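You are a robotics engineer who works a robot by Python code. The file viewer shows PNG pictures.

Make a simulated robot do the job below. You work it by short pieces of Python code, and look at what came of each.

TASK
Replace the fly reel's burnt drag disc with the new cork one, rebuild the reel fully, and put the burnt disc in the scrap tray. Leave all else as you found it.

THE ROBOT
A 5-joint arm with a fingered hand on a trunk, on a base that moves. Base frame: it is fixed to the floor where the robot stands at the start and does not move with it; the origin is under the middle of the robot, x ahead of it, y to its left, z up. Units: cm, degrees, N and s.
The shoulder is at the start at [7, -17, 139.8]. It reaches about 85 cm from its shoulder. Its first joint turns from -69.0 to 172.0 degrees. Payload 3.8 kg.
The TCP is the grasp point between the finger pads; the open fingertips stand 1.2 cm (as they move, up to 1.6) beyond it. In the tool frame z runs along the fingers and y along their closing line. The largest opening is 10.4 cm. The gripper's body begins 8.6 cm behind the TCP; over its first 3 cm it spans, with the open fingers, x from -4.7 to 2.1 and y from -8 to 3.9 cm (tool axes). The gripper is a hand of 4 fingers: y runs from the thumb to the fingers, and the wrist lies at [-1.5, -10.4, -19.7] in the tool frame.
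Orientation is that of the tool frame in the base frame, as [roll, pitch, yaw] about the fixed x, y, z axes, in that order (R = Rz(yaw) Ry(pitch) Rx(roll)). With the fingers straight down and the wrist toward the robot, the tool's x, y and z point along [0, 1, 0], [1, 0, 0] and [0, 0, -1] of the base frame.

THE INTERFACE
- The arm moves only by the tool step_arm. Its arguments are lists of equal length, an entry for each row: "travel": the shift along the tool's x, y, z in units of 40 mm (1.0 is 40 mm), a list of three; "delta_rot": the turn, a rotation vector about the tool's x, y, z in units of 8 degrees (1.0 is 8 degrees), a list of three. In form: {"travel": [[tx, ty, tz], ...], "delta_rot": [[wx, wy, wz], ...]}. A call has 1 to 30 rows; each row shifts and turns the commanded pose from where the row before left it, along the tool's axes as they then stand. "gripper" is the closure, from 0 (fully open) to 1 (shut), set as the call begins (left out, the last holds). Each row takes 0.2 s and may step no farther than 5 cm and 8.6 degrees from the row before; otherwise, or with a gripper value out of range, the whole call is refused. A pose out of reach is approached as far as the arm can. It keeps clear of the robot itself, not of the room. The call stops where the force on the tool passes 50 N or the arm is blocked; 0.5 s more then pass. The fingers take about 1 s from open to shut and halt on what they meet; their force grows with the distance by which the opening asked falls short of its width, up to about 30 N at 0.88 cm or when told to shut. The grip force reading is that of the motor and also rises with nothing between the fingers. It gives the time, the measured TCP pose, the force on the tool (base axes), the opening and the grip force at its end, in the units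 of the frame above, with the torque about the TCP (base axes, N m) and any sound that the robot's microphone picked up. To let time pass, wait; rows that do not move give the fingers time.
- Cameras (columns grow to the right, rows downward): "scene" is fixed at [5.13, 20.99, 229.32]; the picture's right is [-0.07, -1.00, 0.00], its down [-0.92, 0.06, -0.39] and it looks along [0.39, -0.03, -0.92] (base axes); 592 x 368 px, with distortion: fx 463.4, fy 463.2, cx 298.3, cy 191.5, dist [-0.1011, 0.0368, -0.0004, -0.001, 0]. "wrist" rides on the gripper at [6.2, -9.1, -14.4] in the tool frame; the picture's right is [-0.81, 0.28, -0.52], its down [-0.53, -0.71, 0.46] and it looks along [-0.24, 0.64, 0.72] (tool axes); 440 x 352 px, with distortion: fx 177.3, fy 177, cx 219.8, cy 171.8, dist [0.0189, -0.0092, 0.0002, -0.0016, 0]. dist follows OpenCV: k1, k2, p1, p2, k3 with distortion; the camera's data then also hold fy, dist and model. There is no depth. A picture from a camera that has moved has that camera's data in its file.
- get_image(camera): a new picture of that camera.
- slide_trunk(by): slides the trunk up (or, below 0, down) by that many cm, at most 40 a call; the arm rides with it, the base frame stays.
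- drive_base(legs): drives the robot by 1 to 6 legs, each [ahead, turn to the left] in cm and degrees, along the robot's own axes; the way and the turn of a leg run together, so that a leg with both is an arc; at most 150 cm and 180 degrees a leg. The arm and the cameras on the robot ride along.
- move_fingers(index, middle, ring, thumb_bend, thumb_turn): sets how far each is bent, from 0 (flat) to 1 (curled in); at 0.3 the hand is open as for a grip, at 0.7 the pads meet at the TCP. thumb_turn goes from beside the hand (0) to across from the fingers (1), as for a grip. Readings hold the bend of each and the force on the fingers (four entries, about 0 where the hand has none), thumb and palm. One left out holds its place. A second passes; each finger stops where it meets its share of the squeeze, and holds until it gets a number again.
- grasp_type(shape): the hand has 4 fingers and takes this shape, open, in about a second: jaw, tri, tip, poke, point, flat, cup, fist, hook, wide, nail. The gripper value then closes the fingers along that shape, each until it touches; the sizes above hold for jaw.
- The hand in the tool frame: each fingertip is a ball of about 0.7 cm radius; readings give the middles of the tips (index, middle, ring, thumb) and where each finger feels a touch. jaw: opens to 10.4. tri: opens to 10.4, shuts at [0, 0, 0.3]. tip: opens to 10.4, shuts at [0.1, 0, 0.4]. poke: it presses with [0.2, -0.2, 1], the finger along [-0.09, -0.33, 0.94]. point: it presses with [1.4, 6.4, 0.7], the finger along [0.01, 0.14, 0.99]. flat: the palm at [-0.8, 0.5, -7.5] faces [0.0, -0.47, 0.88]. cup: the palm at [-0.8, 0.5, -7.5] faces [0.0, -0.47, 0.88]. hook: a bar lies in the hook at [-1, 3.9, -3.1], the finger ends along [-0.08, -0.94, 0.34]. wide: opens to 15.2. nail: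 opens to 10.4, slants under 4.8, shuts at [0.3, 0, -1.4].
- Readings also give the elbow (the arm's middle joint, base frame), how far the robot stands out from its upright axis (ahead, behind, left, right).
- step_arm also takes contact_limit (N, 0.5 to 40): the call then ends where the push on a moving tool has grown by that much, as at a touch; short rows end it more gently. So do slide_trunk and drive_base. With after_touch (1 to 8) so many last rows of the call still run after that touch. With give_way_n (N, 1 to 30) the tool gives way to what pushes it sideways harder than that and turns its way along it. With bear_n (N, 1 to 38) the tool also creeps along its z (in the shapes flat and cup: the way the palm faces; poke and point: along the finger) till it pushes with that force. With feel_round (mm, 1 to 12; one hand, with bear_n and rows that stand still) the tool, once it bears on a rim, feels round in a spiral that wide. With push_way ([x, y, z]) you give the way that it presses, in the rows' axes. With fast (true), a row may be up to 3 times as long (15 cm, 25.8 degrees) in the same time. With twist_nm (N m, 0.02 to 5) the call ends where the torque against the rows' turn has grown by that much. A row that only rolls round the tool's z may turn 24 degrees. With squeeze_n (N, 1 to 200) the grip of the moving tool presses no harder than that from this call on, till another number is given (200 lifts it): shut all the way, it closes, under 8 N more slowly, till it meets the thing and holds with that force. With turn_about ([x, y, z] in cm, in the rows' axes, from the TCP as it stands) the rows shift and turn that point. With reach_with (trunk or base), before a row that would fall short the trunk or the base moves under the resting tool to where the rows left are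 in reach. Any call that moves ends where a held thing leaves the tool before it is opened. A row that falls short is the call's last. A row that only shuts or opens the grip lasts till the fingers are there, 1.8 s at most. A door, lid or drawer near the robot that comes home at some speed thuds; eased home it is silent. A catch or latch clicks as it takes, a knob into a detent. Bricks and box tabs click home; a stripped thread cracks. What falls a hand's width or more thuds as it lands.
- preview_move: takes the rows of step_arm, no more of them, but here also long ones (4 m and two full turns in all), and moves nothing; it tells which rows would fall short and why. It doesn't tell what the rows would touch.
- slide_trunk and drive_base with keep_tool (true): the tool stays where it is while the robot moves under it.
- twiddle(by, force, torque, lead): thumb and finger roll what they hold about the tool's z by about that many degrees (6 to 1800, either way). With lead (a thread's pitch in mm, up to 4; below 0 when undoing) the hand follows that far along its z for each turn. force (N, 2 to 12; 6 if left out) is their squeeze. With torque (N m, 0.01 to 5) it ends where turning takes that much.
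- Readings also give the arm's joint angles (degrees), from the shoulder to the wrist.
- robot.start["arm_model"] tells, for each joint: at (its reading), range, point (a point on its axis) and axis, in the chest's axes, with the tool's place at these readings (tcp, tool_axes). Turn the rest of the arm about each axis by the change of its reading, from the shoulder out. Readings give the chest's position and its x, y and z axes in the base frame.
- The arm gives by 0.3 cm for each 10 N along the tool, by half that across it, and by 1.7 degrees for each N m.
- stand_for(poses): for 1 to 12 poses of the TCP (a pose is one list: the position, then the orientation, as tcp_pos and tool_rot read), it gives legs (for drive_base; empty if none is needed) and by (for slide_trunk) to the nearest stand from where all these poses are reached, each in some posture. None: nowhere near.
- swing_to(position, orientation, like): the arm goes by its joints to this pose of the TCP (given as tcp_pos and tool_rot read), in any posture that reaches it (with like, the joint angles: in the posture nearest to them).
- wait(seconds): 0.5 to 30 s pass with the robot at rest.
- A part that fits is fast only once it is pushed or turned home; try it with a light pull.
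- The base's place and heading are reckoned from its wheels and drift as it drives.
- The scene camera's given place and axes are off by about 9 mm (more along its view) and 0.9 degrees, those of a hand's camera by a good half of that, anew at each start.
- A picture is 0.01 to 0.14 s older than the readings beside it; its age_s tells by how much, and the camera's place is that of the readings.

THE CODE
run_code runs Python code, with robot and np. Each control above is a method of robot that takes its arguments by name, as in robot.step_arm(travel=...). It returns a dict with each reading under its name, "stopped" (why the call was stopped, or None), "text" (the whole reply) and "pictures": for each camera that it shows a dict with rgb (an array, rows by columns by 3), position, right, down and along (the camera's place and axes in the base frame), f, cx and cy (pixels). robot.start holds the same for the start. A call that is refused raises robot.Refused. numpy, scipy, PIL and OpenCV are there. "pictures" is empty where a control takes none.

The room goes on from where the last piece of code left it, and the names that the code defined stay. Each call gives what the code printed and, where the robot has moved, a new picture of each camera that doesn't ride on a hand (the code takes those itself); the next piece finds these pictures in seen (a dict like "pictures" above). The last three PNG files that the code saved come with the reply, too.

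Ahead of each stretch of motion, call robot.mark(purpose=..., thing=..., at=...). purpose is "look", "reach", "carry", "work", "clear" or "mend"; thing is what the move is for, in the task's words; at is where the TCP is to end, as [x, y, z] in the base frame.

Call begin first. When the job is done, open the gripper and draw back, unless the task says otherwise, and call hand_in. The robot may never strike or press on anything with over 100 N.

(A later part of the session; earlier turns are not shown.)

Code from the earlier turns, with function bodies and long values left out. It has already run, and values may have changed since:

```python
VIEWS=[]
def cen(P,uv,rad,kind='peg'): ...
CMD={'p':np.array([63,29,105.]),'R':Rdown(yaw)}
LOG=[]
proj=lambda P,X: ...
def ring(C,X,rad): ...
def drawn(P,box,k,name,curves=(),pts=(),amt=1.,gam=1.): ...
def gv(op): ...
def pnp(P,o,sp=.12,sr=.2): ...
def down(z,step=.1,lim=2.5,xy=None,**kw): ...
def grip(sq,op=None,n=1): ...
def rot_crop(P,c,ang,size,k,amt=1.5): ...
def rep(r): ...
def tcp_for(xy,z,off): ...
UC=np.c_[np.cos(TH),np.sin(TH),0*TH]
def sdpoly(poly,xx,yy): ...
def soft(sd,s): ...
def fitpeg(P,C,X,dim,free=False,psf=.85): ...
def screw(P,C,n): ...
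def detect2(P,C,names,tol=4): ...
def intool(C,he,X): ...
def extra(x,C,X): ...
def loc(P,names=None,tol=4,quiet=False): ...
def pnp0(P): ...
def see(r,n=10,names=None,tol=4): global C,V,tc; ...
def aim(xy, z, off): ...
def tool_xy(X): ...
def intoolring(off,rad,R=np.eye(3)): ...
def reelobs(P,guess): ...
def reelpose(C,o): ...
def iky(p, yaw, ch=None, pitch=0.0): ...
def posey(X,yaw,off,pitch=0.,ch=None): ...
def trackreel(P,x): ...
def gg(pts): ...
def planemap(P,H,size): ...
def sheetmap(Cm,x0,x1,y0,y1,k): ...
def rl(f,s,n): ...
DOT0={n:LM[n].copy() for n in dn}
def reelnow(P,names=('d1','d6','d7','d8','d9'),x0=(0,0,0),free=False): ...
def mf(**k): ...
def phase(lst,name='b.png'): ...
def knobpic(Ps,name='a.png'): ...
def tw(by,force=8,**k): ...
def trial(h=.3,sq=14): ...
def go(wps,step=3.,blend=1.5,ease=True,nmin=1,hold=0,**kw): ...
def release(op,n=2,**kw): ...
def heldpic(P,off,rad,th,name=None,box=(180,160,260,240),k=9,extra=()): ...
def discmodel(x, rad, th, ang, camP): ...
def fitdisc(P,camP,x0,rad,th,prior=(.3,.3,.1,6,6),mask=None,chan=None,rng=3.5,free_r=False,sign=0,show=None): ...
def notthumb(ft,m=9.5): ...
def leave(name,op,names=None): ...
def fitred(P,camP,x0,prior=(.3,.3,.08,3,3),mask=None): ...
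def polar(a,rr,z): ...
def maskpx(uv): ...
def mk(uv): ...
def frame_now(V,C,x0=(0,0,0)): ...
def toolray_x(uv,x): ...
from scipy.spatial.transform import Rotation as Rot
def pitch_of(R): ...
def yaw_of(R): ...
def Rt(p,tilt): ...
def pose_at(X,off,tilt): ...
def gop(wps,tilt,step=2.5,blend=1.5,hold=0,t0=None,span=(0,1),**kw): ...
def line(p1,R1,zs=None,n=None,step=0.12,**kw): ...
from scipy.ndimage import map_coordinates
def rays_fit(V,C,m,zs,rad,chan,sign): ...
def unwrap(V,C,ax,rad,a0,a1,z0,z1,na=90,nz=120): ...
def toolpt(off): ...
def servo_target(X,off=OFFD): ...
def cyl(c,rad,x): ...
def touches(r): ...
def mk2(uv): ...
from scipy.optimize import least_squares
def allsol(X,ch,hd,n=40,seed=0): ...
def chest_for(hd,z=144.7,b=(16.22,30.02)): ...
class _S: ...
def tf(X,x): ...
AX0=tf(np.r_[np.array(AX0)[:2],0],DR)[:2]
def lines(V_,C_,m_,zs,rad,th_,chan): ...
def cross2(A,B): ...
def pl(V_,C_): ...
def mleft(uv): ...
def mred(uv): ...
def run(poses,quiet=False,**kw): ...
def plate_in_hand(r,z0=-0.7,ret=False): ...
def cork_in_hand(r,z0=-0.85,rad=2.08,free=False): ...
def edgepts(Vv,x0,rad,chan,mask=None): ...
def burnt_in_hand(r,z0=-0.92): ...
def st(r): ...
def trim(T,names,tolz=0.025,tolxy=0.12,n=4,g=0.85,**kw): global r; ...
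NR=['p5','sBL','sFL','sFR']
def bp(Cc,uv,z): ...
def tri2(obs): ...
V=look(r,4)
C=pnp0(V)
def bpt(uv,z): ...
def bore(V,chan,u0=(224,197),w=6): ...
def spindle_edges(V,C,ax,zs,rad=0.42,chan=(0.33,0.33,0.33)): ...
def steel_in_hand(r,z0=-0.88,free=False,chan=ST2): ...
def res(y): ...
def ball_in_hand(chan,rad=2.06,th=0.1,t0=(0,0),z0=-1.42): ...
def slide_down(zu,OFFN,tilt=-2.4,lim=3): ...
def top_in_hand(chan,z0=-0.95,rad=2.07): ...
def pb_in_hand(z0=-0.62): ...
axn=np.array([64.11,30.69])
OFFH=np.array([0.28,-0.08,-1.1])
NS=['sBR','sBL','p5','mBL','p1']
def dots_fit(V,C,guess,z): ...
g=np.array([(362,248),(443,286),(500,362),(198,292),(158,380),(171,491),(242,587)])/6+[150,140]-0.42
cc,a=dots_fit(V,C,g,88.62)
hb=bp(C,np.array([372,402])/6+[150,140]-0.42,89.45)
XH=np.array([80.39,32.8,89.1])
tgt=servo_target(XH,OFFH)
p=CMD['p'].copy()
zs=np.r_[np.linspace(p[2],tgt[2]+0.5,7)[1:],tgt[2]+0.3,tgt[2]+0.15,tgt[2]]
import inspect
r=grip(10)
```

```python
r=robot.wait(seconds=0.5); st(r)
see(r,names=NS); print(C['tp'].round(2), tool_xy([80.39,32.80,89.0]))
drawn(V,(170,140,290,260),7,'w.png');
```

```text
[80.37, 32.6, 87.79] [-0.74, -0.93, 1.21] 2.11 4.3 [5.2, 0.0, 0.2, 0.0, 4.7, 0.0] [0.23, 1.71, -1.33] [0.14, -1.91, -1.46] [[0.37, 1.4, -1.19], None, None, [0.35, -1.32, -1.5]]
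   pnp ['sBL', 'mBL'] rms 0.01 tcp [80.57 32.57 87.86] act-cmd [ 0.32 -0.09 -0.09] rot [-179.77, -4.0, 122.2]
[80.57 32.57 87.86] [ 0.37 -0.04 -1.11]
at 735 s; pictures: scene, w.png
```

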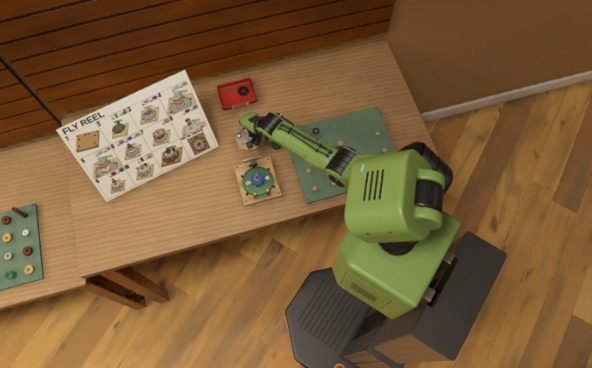

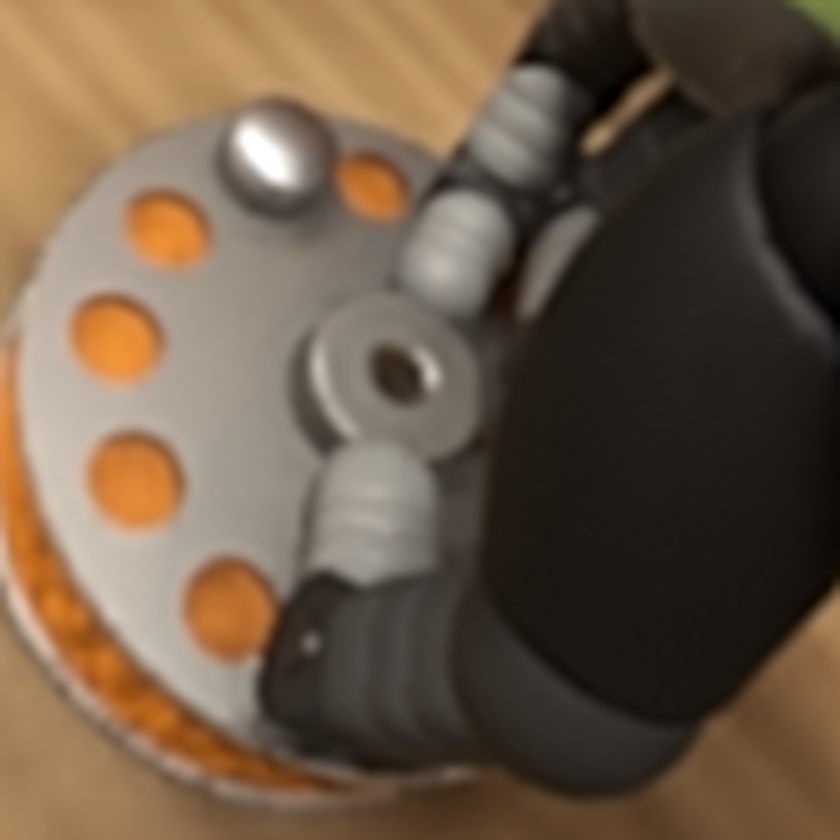

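```python
for i,(t,p,R,q) in enumerate(LOG):
    if q.get('shape')=='nail' and 1.6<q['opening']<3.3 and q['gripper_force']>4 and 150<t<420:
        print(i,t,p.round(2),'%.1f'%pitch_of(R),q['opening'],q['gripper_force'],q['finger forces'],q['bend'],q['fingertips'][0],q['fingertips'][3],q.get('touch'),q.get('mean force'))
```

```text
64 264.8 [64.13 30.74 91.51] 0.0 2.31 5.9 [3.5, 0.0, 0.1, 0.0, 2.6, 0.1] [0.72, 0.94, 0.97, 0.5, 1.0] [0.32, 1.73, -1.41] [0.17, -2.03, -1.6] [[0.08, 1.17, -1.38], None, None, [0.46, -1.31, -1.42]] [0.66, 0.06, 0.02]
65 266.8 [64.13 30.74 93.9 ] 0.0 1.99 6.2 [4.9, 0.0, 0.0, 0.0, 9.0, 0.0] [0.72, 1.0, 1.0, 0.5, 1.0] [0.32, 1.73, -1.41] [0.32, -1.77, -1.49] [[0.18, 1.22, -1.28], None, None, [0.38, -1.29, -0.98]] None
66 270.2 [81.29  9.9  88.38] 0.0 1.96 6.4 [5.1, 0.0, 0.0, 0.1, 10.5, 0.1] [0.72, 1.0, 1.0, 0.5, 1.0] [0.32, 1.73, -1.41] [0.32, -1.77, -1.49] [[0.26, 1.18, -1.2], None, None, [0.46, -1.32, -1.01]] None
67 270.8 [81.38  9.79 87.84] 0.0 1.96 6.5 [5.2, 0.0, 0.0, 0.0, 10.6, 0.0] [0.72, 1.0, 1.0, 0.5, 1.0] [0.32, 1.73, -1.41] [0.32, -1.77, -1.49] [[0.13, 1.19, -1.29], None, None, [0.42, -1.39, -1.05]] None
68 272.8 [81.38  9.79 86.84] 0.0 1.97 5.5 [6.2, 0.0, 0.1, 0.0, 9.8, 0.0] [0.72, 1.0, 1.0, 0.5, 1.0] [0.32, 1.73, -1.41] [0.32, -1.77, -1.49] [[0.17, 1.24, -1.22], None, None, [0.43, -1.32, -1.01]] None
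105 355.0 [64.   30.94 90.55] 0.0 1.98 19.9 [19.3, 0.0, 0.1, 0.0, 18.6, 0.0] [0.73, 0.96, 0.98, 0.5, 1.0] [0.55, 1.59, -1.39] [0.13, -1.84, -1.56] [[0.7, 1.18, -0.91], None, None, [0.04, -1.31, -1.1]] [0.55, -0.42, 3.09]
106 356.4 [64.   30.94 91.4 ] 0.0 1.8 20.2 [17.3, 0.0, 0.0, 0.0, 18.0, 0.0] [0.73, 1.0, 1.0, 0.5, 1.0] [0.8, 1.6, -1.33] [0.11, -1.79, -1.5] [[0.73, 1.2, -0.88], None, None, [-0.04, -1.22, -1.06]] [0.66, -2.73, -1.71]
107 357.7 [64.   30.94 91.9 ] 0.0 1.81 10.2 [9.7, 0.1, 0.0, 0.0, 10.0, 0.0] [0.72, 1.0, 1.0, 0.5, 1.0] [0.32, 1.74, -1.28] [0.43, -1.84, -1.53] [[0.42, 1.14, -1.08], None, None, [0.21, -1.3, -0.99]] [0.29, -1.65, -1.07]
108 360.2 [64.   30.94 96.9 ] 0.0 1.8 9.9 [9.3, 0.0, 0.0, 0.1, 9.5, 0.0] [0.72, 1.0, 1.0, 0.5, 1.0] [0.28, 1.61, -1.3] [0.18, -1.77, -1.51] [[0.42, 1.26, -1.19], None, None, [0.2, -1.2, -1.19]] None
109 364.2 [80.5 33.  89.6] 0.0 1.8 9.7 [9.4, 0.0, 0.0, 0.0, 9.3, 0.0] [0.72, 1.0, 1.0, 0.5, 1.0] [0.28, 1.61, -1.3] [0.18, -1.77, -1.51] [[0.33, 1.23, -1.2], None, None, [0.13, -1.26, -1.17]] None
110 367.2 [80.5  33.   87.98] 0.0 1.86 10.3 [11.3, 0.1, 0.0, 0.0, 10.6, 0.0] [0.72, 1.0, 1.0, 0.5, 1.0] [0.26, 1.51, -1.45] [0.18, -1.77, -1.51] [[0.11, 1.2, -1.08], None, None, [0.03, -1.35, -1.17]] None
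129 410.7 [64.24 30.51 88.31] -2.2 2.83 4.9 [5.7, 0.0, 0.1, 0.0, 3.9, 0.1] [0.72, 0.99, 1.0, 0.5, 1.0] [0.35, 1.79, -1.57] [0.1, -2.31, -1.55] [[0.2, 1.82, -1.22], None, None, [0.1, -2.09, -1.17]] [-0.31, -0.09, 2.88]
at 735 s; pictures: none, as the robot has not moved
```

```python
r=grip(11,n=2); st(r)
```

```text
t 735.7 stop  | tcp [80.38 32.61 87.79] [-179.7, -4.1, 122.2] cmd [80.25 32.66 87.96] 122.4 | F [-0.1, -0.4, 1.3] | open 2.08 gf 5.3 ff [6.9, 0.1, 0.0, 0.0, 6.6, 0.0] ch 144.74
    {'mean force': [-0.51, -0.78, 1.65], 'touch': [[0.47, 1.38, -1.11], None, None, [0.41, -1.34, -1.39]]}
   tips [[0.23, 1.71, -1.33], [-0.9, -0.32, -5.76], [-2.67, -0.34, -6.51], [0.14, -1.91, -1.46]]
[80.38, 32.61, 87.79] [-0.51, -0.78, 1.65] 2.08 5.3 [6.9, 0.1, 0.0, 0.0, 6.6, 0.0] [0.23, 1.71, -1.33] [0.14, -1.91, -1.46] [[0.47, 1.38, -1.11], None, None, [0.41, -1.34, -1.39]]
at 736 s; pictures: scene
```

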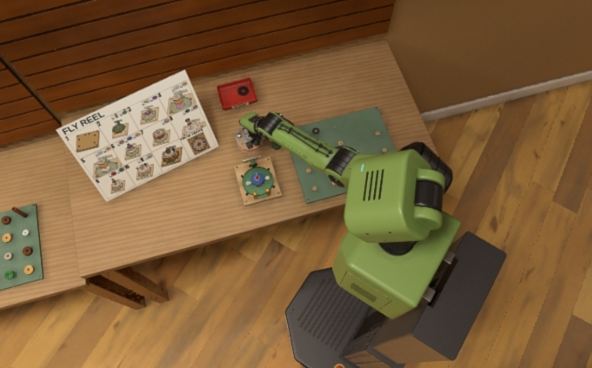

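```python
robot.mark(purpose='carry',thing='spool',at=[64.1,30.7,90.6])
p=CMD['p'].copy()
r=run([(p+[0,0,z],CMD['R']) for z in (0.2,0.5,0.9,1.4,1.4,1.4)]); st(r)
see(r,names=NS); print(C['tp'].round(2))
drawn(V,(150,130,290,270),6,'w.png');
```

```text
t 737.4 stop  | tcp [80.38 32.6  89.22] [-179.7, -4.0, 122.1] cmd [80.25 32.66 89.36] 122.4 | F [0.0, 0.2, -1.6] | open 1.99 gf 10.5 ff [9.0, 0.0, 0.0, 0.1, 9.1, 0.0] ch 144.76
    {'mean force': [-0.16, -0.15, -0.93], 'touch': [[0.39, 1.32, -0.99], None, None, [0.39, -1.24, -1.2]]}
[80.38, 32.6, 89.22] [-0.16, -0.15, -0.93] 1.99 10.5 [9.0, 0.0, 0.0, 0.1, 9.1, 0.0] [0.23, 1.71, -1.33] [0.14, -1.91, -1.46] [[0.39, 1.32, -0.99], None, None, [0.39, -1.24, -1.2]]
   pnp ['sBL', 'mBL'] rms 0.01 tcp [80.53 32.64 89.28] act-cmd [ 0.28 -0.02 -0.08] rot [-179.83, -3.98, 122.15]
[80.53 32.64 89.28]
at 737 s; pictures: scene, w.png
```

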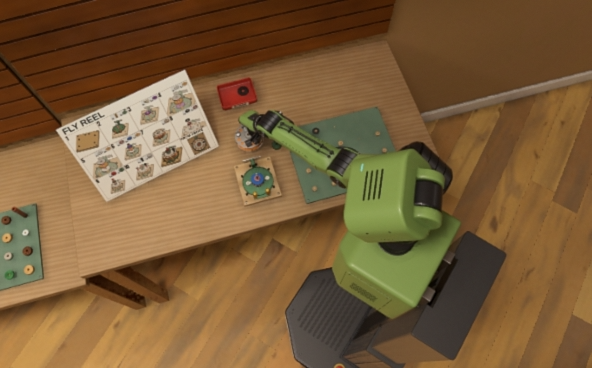

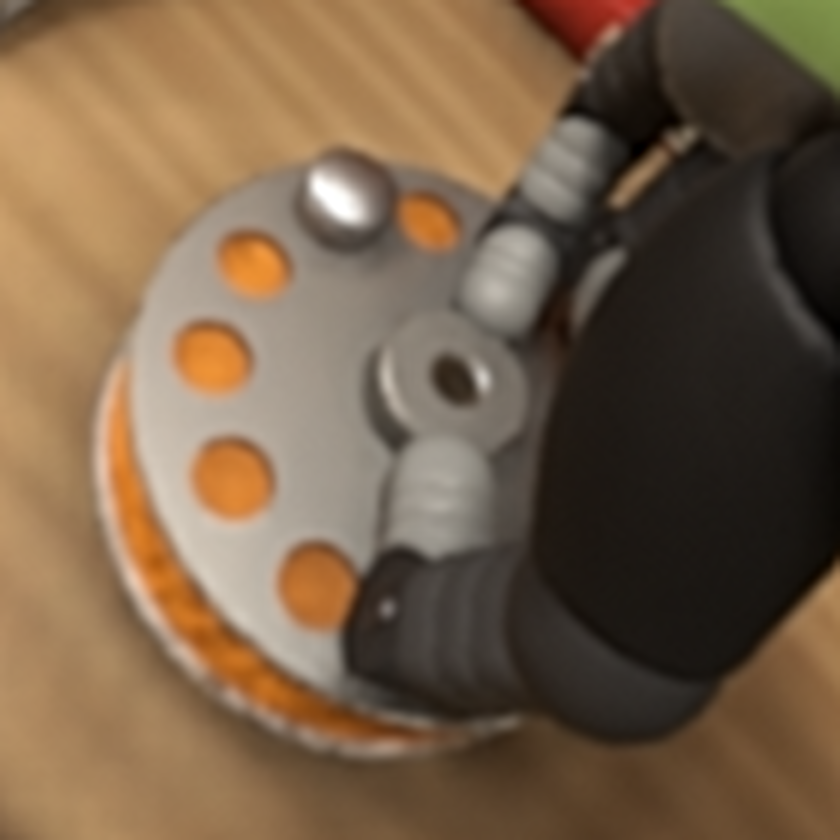

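```python
VS0,CS0=V,C
px=lambda u,v:(150+(u+.5)/6-.5,130+(v+.5)/6-.5)
G=[px(428,222),px(254,264),px(212,357),px(232,478),px(318,586)]
zf=88.62+ (89.28-87.86)
c,a=dots_fit(V,C,G,zf)
print('tool',tool_xy([c[0],c[1],zf]))
for dz in (-0.2,-0.1,0.1):
    c2,_=dots_fit(V,C,G,zf+dz)
print('bore top',bp(C,px(455,380),zf+.83).round(2))
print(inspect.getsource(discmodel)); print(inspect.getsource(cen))
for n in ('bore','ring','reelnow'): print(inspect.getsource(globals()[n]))
```

```text
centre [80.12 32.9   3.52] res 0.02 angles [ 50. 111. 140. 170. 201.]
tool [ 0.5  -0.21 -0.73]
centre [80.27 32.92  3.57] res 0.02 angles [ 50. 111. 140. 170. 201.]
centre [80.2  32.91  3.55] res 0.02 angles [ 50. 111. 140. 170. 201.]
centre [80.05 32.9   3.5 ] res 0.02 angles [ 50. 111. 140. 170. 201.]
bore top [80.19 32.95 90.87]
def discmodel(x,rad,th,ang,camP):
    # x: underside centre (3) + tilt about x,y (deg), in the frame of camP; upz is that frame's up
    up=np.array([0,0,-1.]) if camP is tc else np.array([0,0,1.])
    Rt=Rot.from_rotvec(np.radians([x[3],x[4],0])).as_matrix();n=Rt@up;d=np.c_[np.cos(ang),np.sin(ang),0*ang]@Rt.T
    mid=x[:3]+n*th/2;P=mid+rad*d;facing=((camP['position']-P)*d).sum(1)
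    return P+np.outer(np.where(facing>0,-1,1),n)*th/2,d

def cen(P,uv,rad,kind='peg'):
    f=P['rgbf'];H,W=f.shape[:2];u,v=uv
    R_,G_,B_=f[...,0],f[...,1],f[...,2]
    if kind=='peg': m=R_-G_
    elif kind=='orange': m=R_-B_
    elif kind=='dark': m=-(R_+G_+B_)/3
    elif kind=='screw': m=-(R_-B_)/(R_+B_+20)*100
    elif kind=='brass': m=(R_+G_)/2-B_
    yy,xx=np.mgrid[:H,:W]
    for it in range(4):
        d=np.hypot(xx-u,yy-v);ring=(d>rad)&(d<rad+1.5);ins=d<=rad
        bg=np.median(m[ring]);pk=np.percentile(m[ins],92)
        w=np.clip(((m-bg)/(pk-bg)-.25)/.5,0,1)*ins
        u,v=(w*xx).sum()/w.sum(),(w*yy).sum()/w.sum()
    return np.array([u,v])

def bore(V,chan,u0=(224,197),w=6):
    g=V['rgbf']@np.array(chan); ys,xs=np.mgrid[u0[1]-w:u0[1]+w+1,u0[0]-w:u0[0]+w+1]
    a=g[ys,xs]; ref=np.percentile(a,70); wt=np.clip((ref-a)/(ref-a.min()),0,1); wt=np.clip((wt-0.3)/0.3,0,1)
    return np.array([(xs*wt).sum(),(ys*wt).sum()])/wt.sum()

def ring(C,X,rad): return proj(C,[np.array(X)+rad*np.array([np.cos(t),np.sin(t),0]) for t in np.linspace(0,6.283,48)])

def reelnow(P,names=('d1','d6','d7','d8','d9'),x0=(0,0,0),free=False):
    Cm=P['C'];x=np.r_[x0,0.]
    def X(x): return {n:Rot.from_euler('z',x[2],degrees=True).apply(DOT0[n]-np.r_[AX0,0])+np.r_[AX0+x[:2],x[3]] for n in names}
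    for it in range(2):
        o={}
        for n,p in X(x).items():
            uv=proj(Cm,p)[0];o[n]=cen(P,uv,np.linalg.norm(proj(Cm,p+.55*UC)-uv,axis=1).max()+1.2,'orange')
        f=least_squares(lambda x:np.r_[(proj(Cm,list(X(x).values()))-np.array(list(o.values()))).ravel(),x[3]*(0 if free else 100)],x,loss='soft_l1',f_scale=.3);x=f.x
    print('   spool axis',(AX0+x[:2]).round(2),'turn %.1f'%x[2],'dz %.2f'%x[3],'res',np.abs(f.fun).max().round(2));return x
at 737 s; pictures: none, as the robot has not moved
```

```python
def sp_pts(x,rad,h,ang):
    Rm=Rot.from_rotvec(np.radians([x[3],x[4],0])).as_matrix()
    return x[:3]+(np.c_[rad*np.cos(ang),rad*np.sin(ang),np.full(len(ang),h)])@Rm.T
def edge_obs(V,C,x,rad,h,ang,chan,sign,rg=2.5):
    g=V['rgbf']@np.array(chan)
    uv=proj(C,sp_pts(x,rad,h,ang)); uo=proj(C,sp_pts(x,rad+.01,h,ang)); t=proj(C,sp_pts(x,rad,h,ang+.002))-uv
    nn=np.c_[t[:,1],-t[:,0]]; nn/=np.linalg.norm(nn,axis=1)[:,None]; nn*=np.sign(((uo-uv)*nn).sum(1))[:,None]
    s=np.arange(-rg-.5,rg+.51,.125); S_=uv[:,None]+s[None,:,None]*nn[:,None]
    pr=map_coordinates(g,[S_[...,1],S_[...,0]],order=3,mode='nearest'); df=pr[:,8:]-pr[:,:-8]
    gr=sign*df if sign else np.abs(df); k=gr.argmax(1); ok=(k>0)&(k<gr.shape[1]-1)&(gr.max(1)>4)
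    return ang[ok],(uv+s[4:-4][k][:,None]*nn)[ok],nn[ok]
VT=VIEWS[-2]; CT=VT['C']
GT=[(222.7,166.3),(193.3,172.3),(186.1,187.9),(188.7,208.1),(202.7,226.1)]
cT,aT=dots_fit(VT,CT,GT,88.62)
xT=np.array([cT[0],cT[1],88.62,0,0])
an=np.linspace(0,6.283,90)
drawn(VT,(160,140,290,270),7,'w.png',curves=[proj(CT,sp_pts(xT,4.5,0,an)),proj(CT,sp_pts(xT,1.2,.83,an)),proj(CT,sp_pts(xT,4.5,-2.3,an)),proj(CT,sp_pts(xT,.42,.83,an))]);
```

```text
centre [80.29 32.79  3.57] res 0.01 angles [ 49. 109. 139. 169. 199.]
at 737 s; pictures: w.png
```

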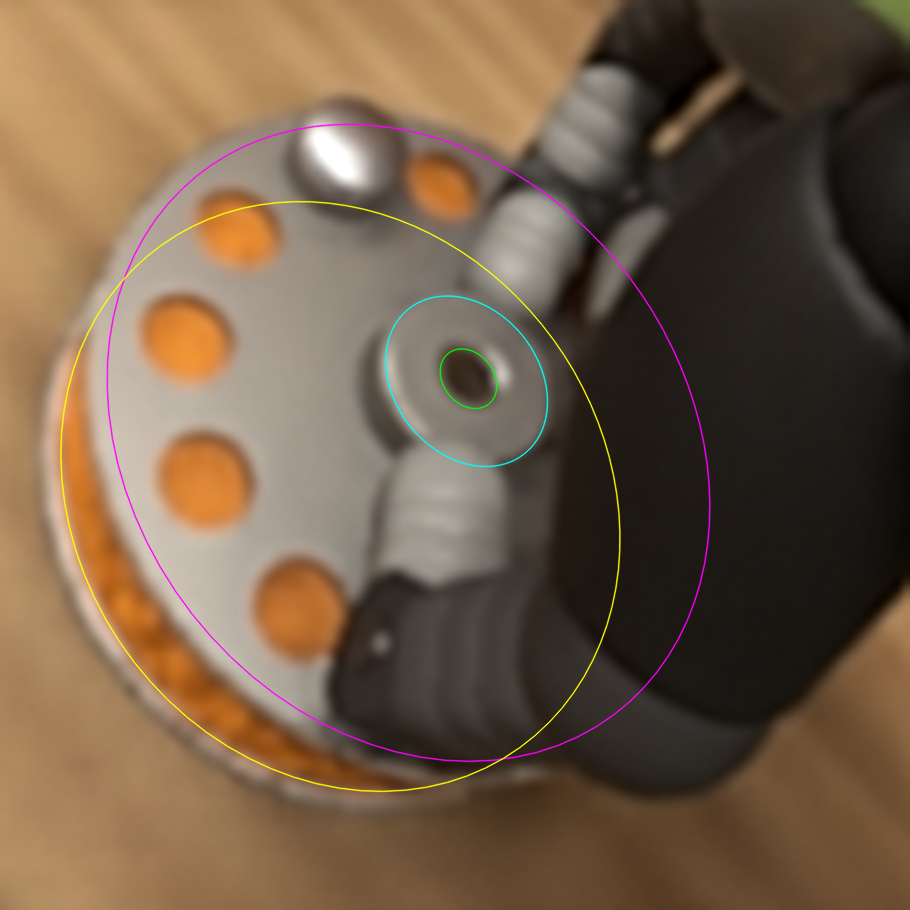

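```python
OR=(1,0,-1)
A1=np.radians(np.arange(165,235,3.)); A0=np.radians(np.arange(95,150,3.))
SPE=[('topO',4.72,0.,A1,OR,1),('botO',4.62,-2.2,A1,OR,-1)]
def calib_edges(V,C,x):
    out=[]
    for nm,rad,h,ang,ch,sg in SPE:
        a_,E,nn=edge_obs(V,C,x,rad,h,ang,ch,sg)
        rr=[np.linalg.norm(bp(C,e,x[2]+h)[:2]-x[:2]) for e in E]
        print(nm,len(E),np.round(rr,2)); out.append((np.median(rr)))
    return out
RRS=calib_edges(VT,CT,xT)
SPD=[np.array(bp(CT,cen(VT,np.array(u),6.,'orange'),88.62))-xT[:3] for u in GT]
def dotpix(V,C,X):
    uv=proj(C,X)[0]; rad=np.linalg.norm(proj(C,X+.55*UC)-uv,axis=1).max()+1.2
    return cen(V,uv,rad,'orange')
SPD=[np.array(bp(CT,dotpix(VT,CT,xT[:3]+d),88.62))-xT[:3] for d in SPD]
ub=cen(VT,np.array([226.7,193.]),5.5,'dark'); SPB=bp(CT,ub,89.45)-xT[:3]; print('bore',ub,SPB)
def spoolfit(V,C,x0,turn=0.,use=range(5),edges=True,useb=True):
    x=np.r_[x0,np.zeros(5-len(x0)),turn]
    def W(x,d): return x[:3]+Rot.from_rotvec(np.radians([x[3],x[4],0])).apply(Rot.from_euler('z',x[5],degrees=True).apply(d))
    for it in range(3):
        od=[dotpix(V,C,W(x,SPD[i])) for i in use]
        ob=cen(V,proj(C,W(x,SPB))[0],5.5,'dark')
        oe=[edge_obs(V,C,x,rr,h,ang+np.radians(x[5]),ch,sg)+(rr,h) for (nm,_,h,ang,ch,sg),rr in zip(SPE,RRS)] if edges else []
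        def res(y):
            o=[(proj(C,[W(y,SPD[i]) for i in use])-od).ravel()/.1,(proj(C,W(y,SPB))[0]-ob)/(.2 if useb else 100)]
            for a_,E,nn,rr,h in oe: o.append(((proj(C,sp_pts(y,rr,h,a_))-E)*nn).sum(1)/.5)
            return np.concatenate(o)
        f=least_squares(res,x,loss='soft_l1'); x=f.x
    print('   spool',x[:3].round(2),'tilt',x[3:5].round(1),'turn %.1f'%x[5],'res dots %.2f bore %.2f'%(np.abs(f.fun[:2*len(use)]).max()*.1,np.abs(f.fun[2*len(use):2*len(use)+2]).max()*.2))
    spoolfit.W=lambda d:W(x,np.array(d,float))
    return x
spoolfit(VT,CT,xT[:3]); spoolfit(VIEWS[-3],VIEWS[-3]['C'],xT[:3])
xs=spoolfit(VS0,CS0,[80.15,32.9,90.0],1.)
for h in (0.83,0,-0.8,-2.52): print(h,tool_xy(spoolfit.W([0,0,h])))
```

```text
topO 24 [4.79 4.8  4.81 4.79 4.79 4.8  4.78 4.78 4.79 4.79 4.79 4.79 4.79 4.79
 4.79 4.8  4.78 4.78 4.76 4.74 4.71 4.69 4.67 4.67]
botO 24 [4.51 4.51 4.52 4.51 4.5  4.49 4.5  4.52 4.51 4.5  4.52 4.54 4.5  4.51
 4.52 4.52 4.52 4.52 4.5  4.51 4.52 4.54 4.56 4.57]
bore [226.16259236 193.19661782] [-0.00469459  0.03994421  0.83      ]
   spool [80.29 32.79 88.63] tilt [-0.2 -0.1] turn -0.0 res dots 0.04 bore 0.06
   spool [80.3  32.76 88.69] tilt [0.1 0.1] turn 0.1 res dots 0.19 bore 0.08
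   spool [80.21 32.89 90.  ] tilt [-2.2 -0.3] turn 1.2 res dots 0.16 bore 0.05
0.83 [ 0.53 -0.13 -1.51]
0 [ 0.44 -0.14 -0.69]
-0.8 [ 0.36 -0.15  0.11]
-2.52 [ 0.18 -0.17  1.82]
at 737 s; pictures: none, as the robot has not moved
```

```python
OFFS=np.array([0.36,-0.15,0.11])   # lower end of the bore, tool frame
pS,RS=pose_at([axn[0],axn[1],96.7],OFFS,-5.7); print(pS.round(2),yaw_of(RS))
pS=pS-[0.3,0,0]
p=CMD['p'].copy()
r=gop([p+[-0.5,0,3.0],[76.5,32.0,96.3],[70,31.2,97.4],pS+[1.5,0.1,0.4],pS],-5.7,step=1.6,blend=2.0,hold=2); st(r)
see(r,names=NR); print(C['tp'].round(2))
xs=spoolfit(V,C,toolpt([0.44,-0.14,-0.69]),14.)
for h in (0.83,0,-0.8,-2.52): print(h,tool_xy(spoolfit.W([0,0,h])),spoolfit.W([0,0,h]).round(2))
drawn(V,(100,100,340,320),4,'w.png');
```

```text
[64.48 30.53 96.77] 134.78753639817953
t 741.4 stop  | tcp [64.42 30.44 96.7 ] [-179.8, -5.6, 135.4] cmd [64.18 30.53 96.77] 135.2 | F [-0.3, -1.0, 0.1] | open 1.86 gf 11.2 ff [9.7, 0.1, 0.0, 0.0, 9.7, 0.0] ch 144.76
    {'mean force': [-0.8, 0.05, -1.25], 'touch': [[0.44, 1.16, -0.94], None, None, [0.41, -1.36, -1.16]]}
[64.42, 30.44, 96.7] [-0.8, 0.05, -1.25] 1.86 11.2 [9.7, 0.1, 0.0, 0.0, 9.7, 0.0] [0.31, 1.69, -1.24] [0.14, -1.91, -1.46] [[0.44, 1.16, -0.94], None, None, [0.41, -1.36, -1.16]]
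   pnp ['p5', 'sFL', 'sFR'] rms 0.03 tcp [64.44 30.46 96.63] act-cmd [ 0.26 -0.08 -0.14] rot [-179.78, -5.64, 135.41]
[64.44 30.46 96.63]
   spool [64.01 30.6  97.35] tilt [-1.6 -0.2] turn 15.3 res dots 0.18 bore 0.30
0.83 [ 0.57 -0.19 -1.5 ] [64.01 30.62 98.18]
0 [ 0.47 -0.2  -0.67] [64.01 30.6  97.35]
-0.8 [ 0.37 -0.21  0.12] [64.01 30.58 96.55]
-2.52 [ 0.17 -0.23  1.83] [64.02 30.53 94.83]
at 741 s; pictures: scene, w.png
```

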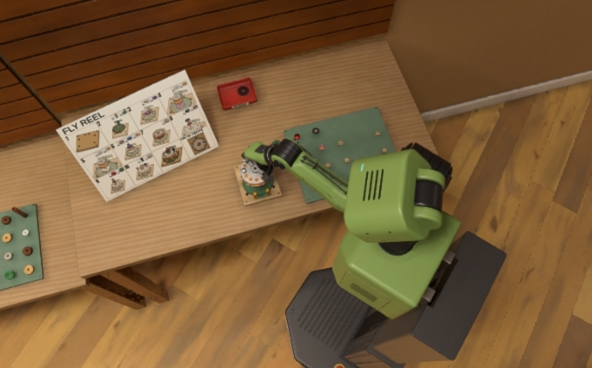

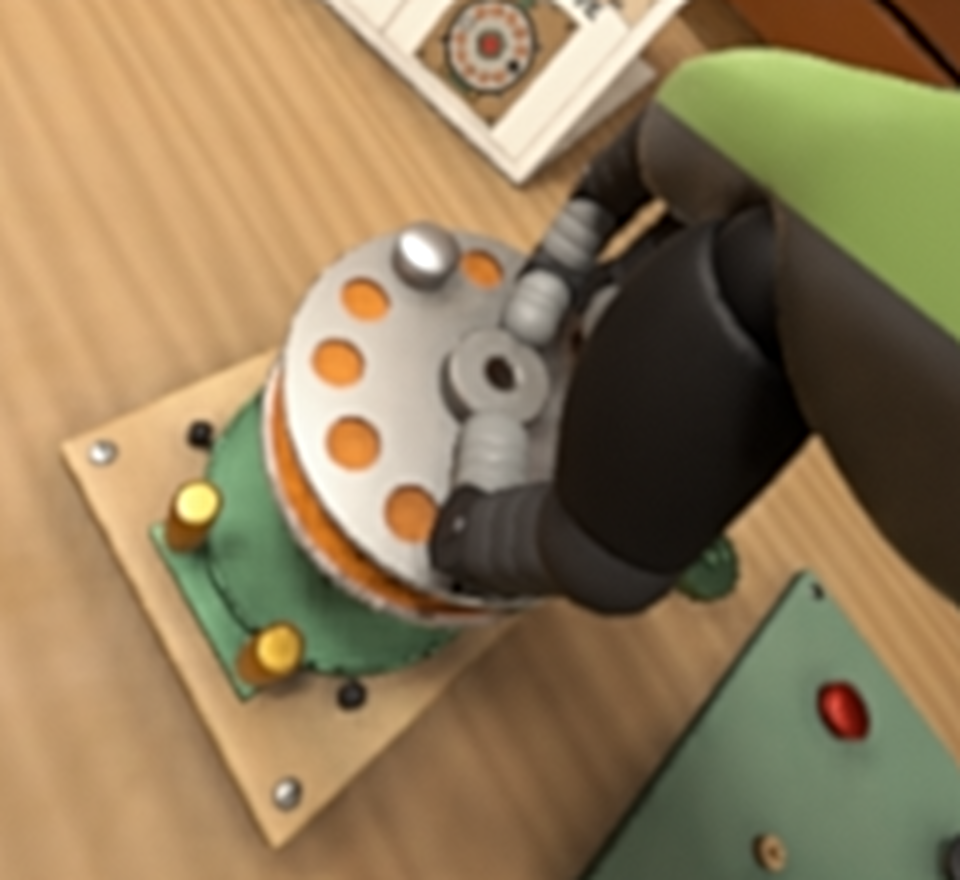

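```python
OFFS=np.array([0.37,-0.21,0.12])
tg=servo_target([axn[0],axn[1],94.55],OFFS); R1=Rt(tg,-6.5)
tg=tg+(CMD['R']-R1)@OFFS
p=CMD['p'].copy()
ps=[(np.r_[p[:2]+(tg[:2]-p[:2])*min(1,1.6*u),p[2]+(tg[2]-p[2])*u],Rt(tg,-5.7-.8*min(1,1.6*u))) for u in (0.25,0.5,0.75,0.92,1,1)]
r=run(ps,contact_limit=3); st(r)
see(r,names=NR); print(C['tp'].round(2))
xs=spoolfit(V,C,toolpt([0.47,-0.2,-0.67]),14.)
for h in (0.83,0,-0.8,-2.52): print(h,tool_xy(spoolfit.W([0,0,h])),spoolfit.W([0,0,h]).round(2))
drawn(V,(100,100,340,320),4,'w.png',curves=[ring(C,[*axn,88.0],5.3)],pts=proj(C,[[58.4,31.6,91.1],[59.3,27.5,91.1]]));
```

```text
t 742.7 stop  | tcp [64.6  30.69 94.72] [-179.6, -6.2, 134.2] cmd [64.27 30.64 94.77] 134.0 | F [0.9, -0.1, -1.1] | open 1.85 gf 11.1 ff [9.6, 0.0, 0.1, 0.1, 9.7, 0.1] ch 144.76
    {'touch': [[0.51, 1.16, -0.98], None, None, [0.34, -1.28, -1.13]]}
[64.6, 30.69, 94.72] [0.9, -0.1, -1.1] 1.85 11.1 [9.6, 0.0, 0.1, 0.1, 9.7, 0.1] [0.31, 1.69, -1.24] [0.14, -1.91, -1.46] [[0.51, 1.16, -0.98], None, None, [0.34, -1.28, -1.13]]
   pnp ['p5', 'sFL', 'sFR'] rms 0.02 tcp [64.59 30.6  94.69] act-cmd [ 0.32 -0.04 -0.07] rot [-179.78, -6.4, 134.29]
[64.59 30.6  94.69]
   spool [64.16 30.74 95.44] tilt [-1.4  0.3] turn 14.2 res dots 0.18 bore 0.18
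0.83 [ 0.58 -0.19 -1.52] [64.17 30.76 96.27]
0 [ 0.48 -0.21 -0.69] [64.16 30.74 95.44]
-0.8 [ 0.38 -0.22  0.1 ] [64.16 30.72 94.64]
-2.52 [ 0.16 -0.25  1.8 ] [64.15 30.67 92.92]
at 743 s; pictures: scene, w.png
```

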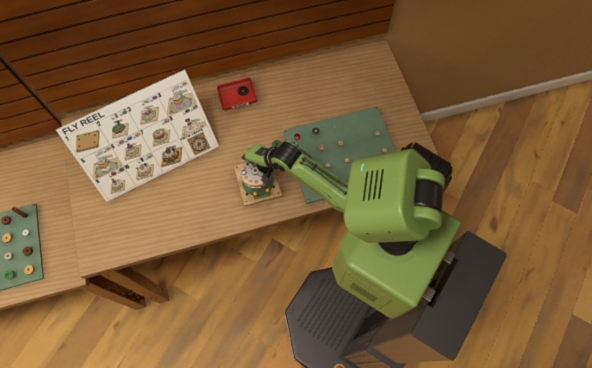

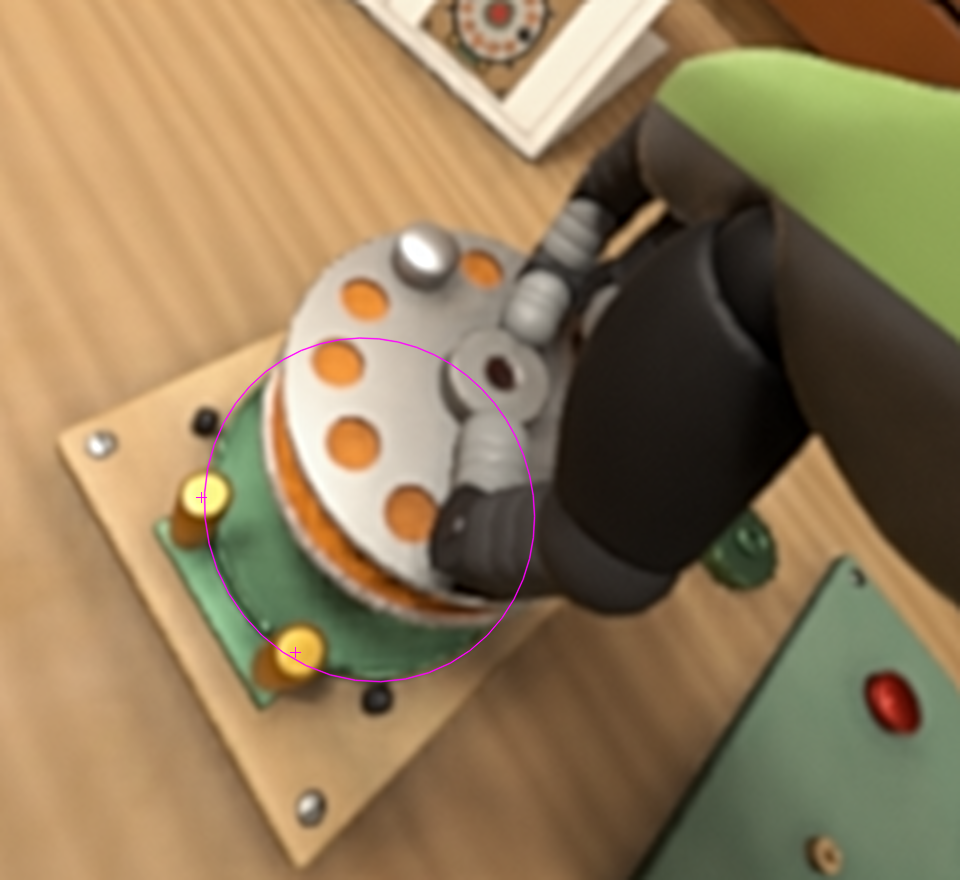

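```python
p=CMD['p'].copy(); q=p+[-0.05,-0.04,0]
zs=np.r_[np.arange(94.55,92.4,-0.2),np.arange(92.2,90.9,-0.3),90.8,90.7,90.6]
r=run([(np.r_[q[:2],z],Rt(q,-6.5)) for z in zs]+[(np.r_[q[:2],zs[-1]],Rt(q,-6.5))]*2,contact_limit=3); st(r)
see(r,names=NR); print(C['tp'].round(2))
xs=spoolfit(V,C,toolpt([0.47,-0.2,-0.67]),14.)
for h in (0.83,0,-0.8,-2.52): print(h,tool_xy(spoolfit.W([0,0,h])),spoolfit.W([0,0,h]).round(2))
drawn(V,(100,100,340,320),4,'w.png');
```

```text
t 744.1 stop stopped in row 4: the force on the tool changed by as much as was aske | tcp [64.58 30.53 94.13] [-179.8, -6.3, 134.1] cmd [64.22 30.6  94.13] 134.1 | F [-0.2, -0.2, -0.1] | open 1.87 gf 10.6 ff [9.6, 0.1, 0.1, 0.0, 10.0, 0.0] ch 144.76
    {'touch': [[0.52, 1.24, -0.96], None, None, [0.38, -1.36, -1.22]]}
[64.58, 30.53, 94.13] [-0.2, -0.2, -0.1] 1.87 10.6 [9.6, 0.1, 0.1, 0.0, 10.0, 0.0] [0.31, 1.69, -1.24] [0.23, -1.94, -1.37] [[0.52, 1.24, -0.96], None, None, [0.38, -1.36, -1.22]]
   pnp ['p5', 'sFL', 'sFR'] rms 0.05 tcp [64.55 30.54 94.18] act-cmd [ 0.33 -0.06  0.05] rot [-179.74, -6.42, 134.3]
[64.55 30.54 94.18]
   spool [64.1  30.68 94.94] tilt [-1.3  0.9] turn 14.3 res dots 0.17 bore 0.09
0.83 [ 0.6  -0.21 -1.54] [64.11 30.7  95.77]
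0 [ 0.5  -0.23 -0.71] [64.1  30.68 94.94]
-0.8 [ 0.41 -0.24  0.08] [64.09 30.67 94.14]
-2.52 [ 0.2  -0.28  1.79] [64.06 30.63 92.42]
at 744 s; pictures: scene, w.png
```

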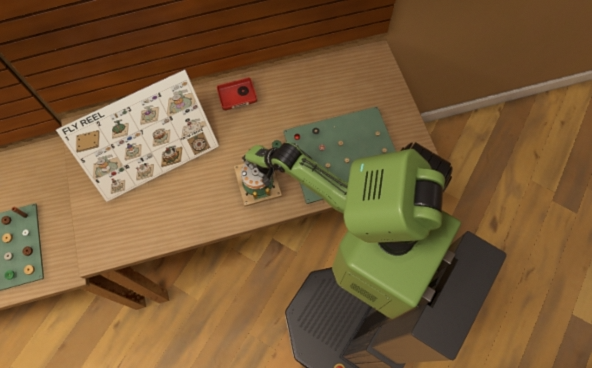

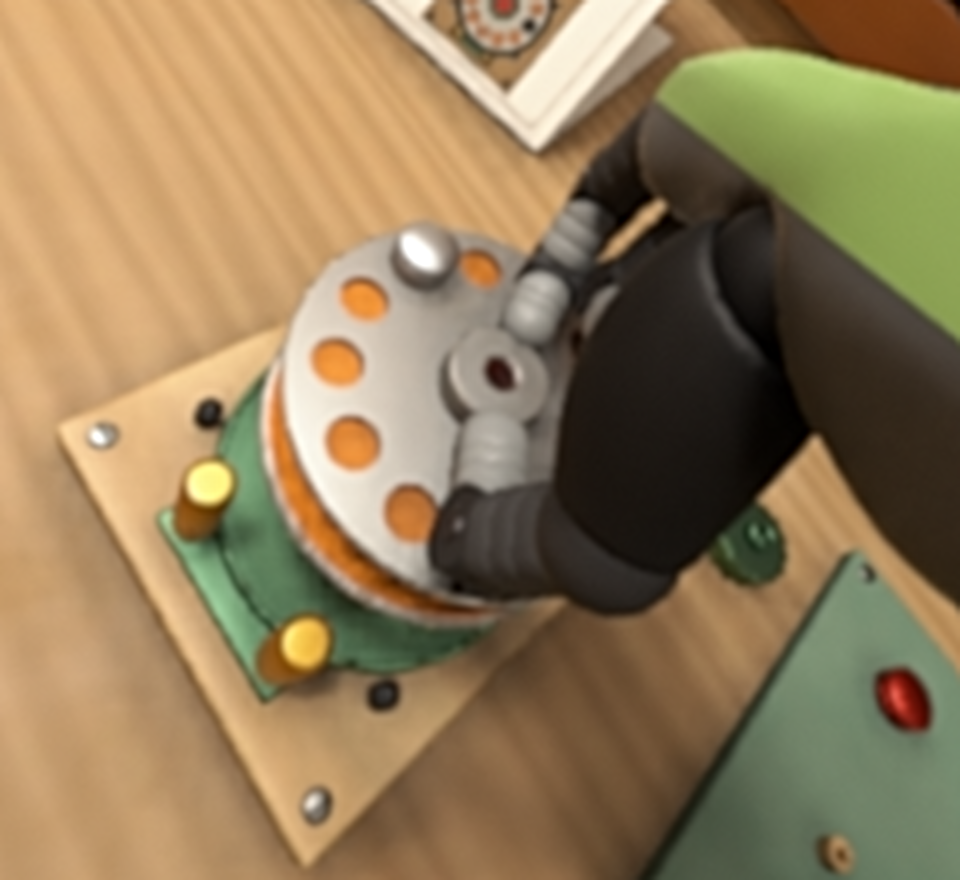

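```python
r=robot.wait(seconds=0.6); st(r); print(r['torque'])
see(r,names=NR)
try: print(frame_now(V))
except Exception as e: print('err',e)
```

```text
[64.59, 30.53, 94.18] [-0.07, 0.01, -0.8] 1.87 10.6 [9.8, 0.1, 0.1, 0.0, 9.9, 0.0] [0.31, 1.69, -1.24] [0.23, -1.94, -1.37] [[0.48, 1.2, -1.01], None, None, [0.37, -1.31, -1.18]]
[-0.02, 0.03, 0.0]
   pnp ['p5', 'sFL', 'sFR'] rms 0.03 tcp [64.56 30.55 94.24] act-cmd [ 0.35 -0.05  0.11] rot [-179.75, -6.42, 134.29]
err frame_now() missing 1 required positional argument: 'C'
at 745 s; pictures: scene
```

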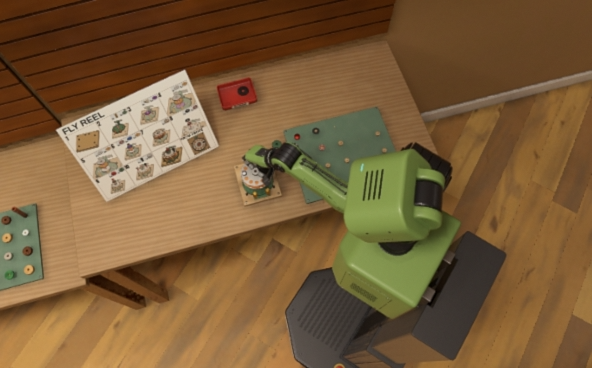

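```python
for Vv in VIEWS[-4:]:
    frame_now(Vv,Vv['C'])
# earlier views with the spindle visible
for i in range(len(VIEWS)-22,len(VIEWS)-4):
    Vv=VIEWS[i]
    print(i,Vv['r']['time'],Vv['tcp'].round(1))
```

```text
disc [58.49 31.62 91.1 ] tilt [ 0. -0.] r 0.48 n 90 med 0.06
   disc [59.37 27.49 91.1 ] tilt [-0.1  0.1] r 0.48 n 90 med 0.17
frame axis [64.07 30.7 ] turn 0.3 dist 4.25 4.22
   disc [58.5  31.62 91.1 ] tilt [ 0. -0.] r 0.49 n 90 med 0.06
   disc [59.39 27.49 91.1 ] tilt [-0.1  0. ] r 0.49 n 90 med 0.19
frame axis [64.08 30.71] turn 0.4 dist 4.25 4.23
   disc [58.53 31.67 91.1 ] tilt [ 0. -0.] r 0.49 n 90 med 0.07
   disc [59.41 27.52 91.1 ] tilt [-0.1  0. ] r 0.49 n 90 med 0.12
frame axis [64.11 30.74] turn 0.3 dist 4.25 4.24
   disc [58.53 31.66 91.1 ] tilt [ 0. -0.] r 0.49 n 90 med 0.06
   disc [59.41 27.53 91.1 ] tilt [-0.1 -0. ] r 0.49 n 90 med 0.17
frame axis [64.11 30.74] turn 0.3 dist 4.25 4.23
254 705.9 [66.7 13.7 87.2]
255 707.6 [66.7 13.9 87.4]
256 708.4 [66.7 13.9 87.2]
257 709.7 [66.6 13.9 87.2]
258 711.2 [66.6 13.8 87.6]
259 712.1 [66.6 14.  88.7]
260 713.6 [66.6 14.  88.6]
261 718.4 [64.2 30.9 94.1]
262 719.4 [63.9 30.8 93.8]
263 721.2 [64.1 31.  93. ]
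264 724.5 [63.9 30.9 91.1]
265 726.6 [64.  30.8 90.2]
266 727.6 [64.  30.9 90.4]
267 731.2 [80.7 32.8 91. ]
268 733.4 [80.5 32.6 87.9]
269 734.3 [80.6 32.5 87.8]
270 734.8 [80.4 32.6 87.8]
271 737.4 [80.4 32.6 89.2]
at 745 s; pictures: none, as the robot has not moved
```

```python
p=CMD['p'].copy(); q=p+[-0.11,0.04,0]
zs=np.r_[94.13,np.arange(94.0,92.5,-0.15)]
r=run([(np.r_[q[:2],z],Rt(q,-6.5)) for z in zs]+[(np.r_[q[:2],zs[-1]],Rt(q,-6.5))]*2,contact_limit=3.5); st(r)
see(r,names=NR); print(C['tp'].round(2))
xs=spoolfit(V,C,toolpt([0.47,-0.2,-0.67]),14.)
for h in (0.83,0,-0.8,-2.52): print(h,tool_xy(spoolfit.W([0,0,h])),spoolfit.W([0,0,h]).round(2))
frame_now(V,C)
drawn(V,(100,100,340,320),4,'w.png');
```

```text
t 747.6 stop stopped in row 12: the force on the tool changed by as much as was ask | tcp [64.37 30.5  93.09] [179.9, -6.7, 134.2] cmd [64.11 30.64 92.65] 134.2 | F [0.5, -0.4, 0.0] | open 1.85 gf 11.0 ff [9.9, 0.0, 0.0, 0.0, 11.5, 0.1] ch 144.76
    {'touch': [[0.45, 1.2, -0.86], None, None, [0.43, -1.39, -1.02]]}
[64.37, 30.5, 93.09] [0.5, -0.4, 0.0] 1.85 11.0 [9.9, 0.0, 0.0, 0.0, 11.5, 0.1] [0.31, 1.69, -1.24] [0.31, -1.91, -1.49] [[0.45, 1.2, -0.86], None, None, [0.43, -1.39, -1.02]]
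   pnp ['p5', 'sFL', 'sFR'] rms 0.04 tcp [64.38 30.56 93.05] act-cmd [ 0.27 -0.08  0.4 ] rot [179.86, -6.67, 134.3]
[64.38 30.56 93.05]
   spool [63.9  30.71 93.85] tilt [-3.4 -1.9] turn 12.5 res dots 0.23 bore 0.69
0.83 [ 0.68 -0.22 -1.56] [63.87 30.76 94.68]
0 [ 0.53 -0.24 -0.74] [63.9  30.71 93.85]
-0.8 [ 0.39 -0.25  0.04] [63.93 30.66 93.06]
-2.52 [ 0.08 -0.29  1.73] [63.98 30.56 91.34]
   disc [58.53 31.7  91.1 ] tilt [-0. -0.] r 0.49 n 90 med 0.06
   disc [59.43 27.55 91.1 ] tilt [-0.1 -0. ] r 0.50 n 90 med 0.17
frame axis [64.12 30.8 ] turn 0.5 dist 4.25 4.24
at 748 s; pictures: scene, w.png
```

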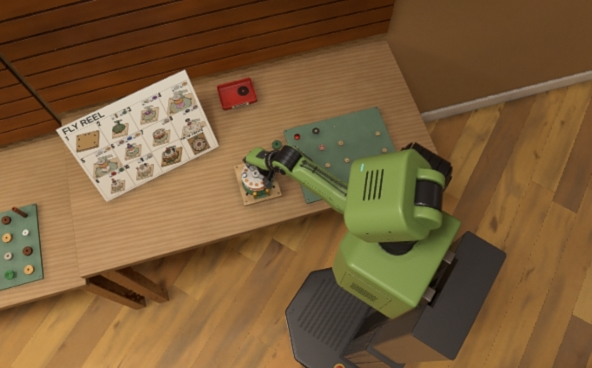

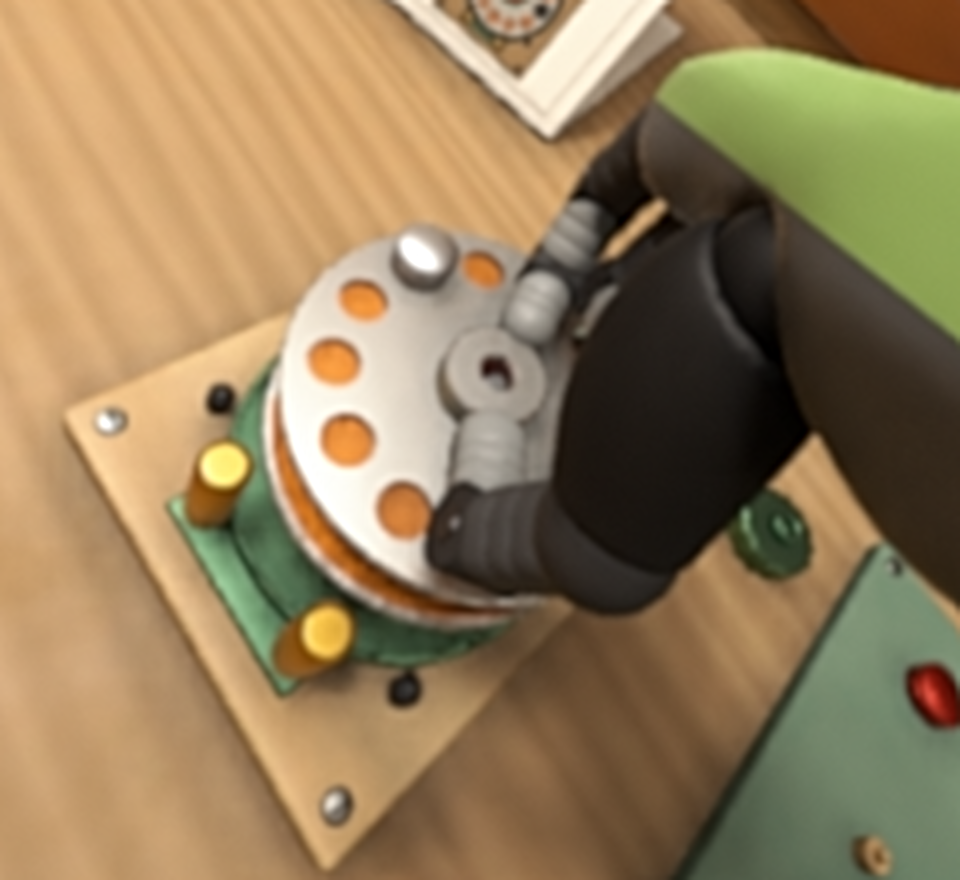

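```python
CMD['p'][2]=93.09
r=robot.wait(seconds=1.0); st(r); print(r['torque'])
see(r,n=16,names=NR); print(C['tp'].round(2))
xs=spoolfit(V,C,toolpt([0.53,-0.24,-0.74]),13.,useb=False)
for h in (0.83,0,-0.8,-2.52): print(h,tool_xy(spoolfit.W([0,0,h])),spoolfit.W([0,0,h]).round(2))
frame_now(V,C)
drawn(V,(200,170,250,220),16,'w.png',curves=[proj(C,sp_pts(xs,.42,.83,an)),proj(C,sp_pts(xs,1.2,.83,an)),ring(C,[*axn,94.1],.2)]);
```

```text
[64.37, 30.51, 93.09] [0.56, -0.71, -0.05] 1.85 10.9 [9.7, 0.0, 0.1, 0.0, 11.5, 0.0] [0.31, 1.69, -1.24] [0.31, -1.91, -1.49] [[0.54, 1.14, -0.86], None, None, [0.4, -1.39, -1.02]]
[0.01, 0.0, 0.01]
   pnp ['p5', 'sFL', 'sFR'] rms 0.03 tcp [64.38 30.56 93.05] act-cmd [ 0.27 -0.08 -0.04] rot [179.86, -6.66, 134.29]
[64.38 30.56 93.05]
   spool [63.91 30.72 93.81] tilt [-3.  -1.8] turn 12.5 res dots 0.23 bore 0.00
0.83 [ 0.67 -0.21 -1.52] [63.89 30.77 94.63]
0 [ 0.52 -0.22 -0.7 ] [63.91 30.72 93.81]
-0.8 [ 0.38 -0.23  0.09] [63.94 30.68 93.01]
-2.52 [ 0.08 -0.26  1.78] [63.99 30.59 91.29]
   disc [58.54 31.7  91.1 ] tilt [-0. -0.] r 0.49 n 90 med 0.07
   disc [59.43 27.56 91.1 ] tilt [-0.1 -0. ] r 0.50 n 90 med 0.12
frame axis [64.12 30.79] turn 0.5 dist 4.25 4.24
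at 749 s; pictures: scene, w.png
```

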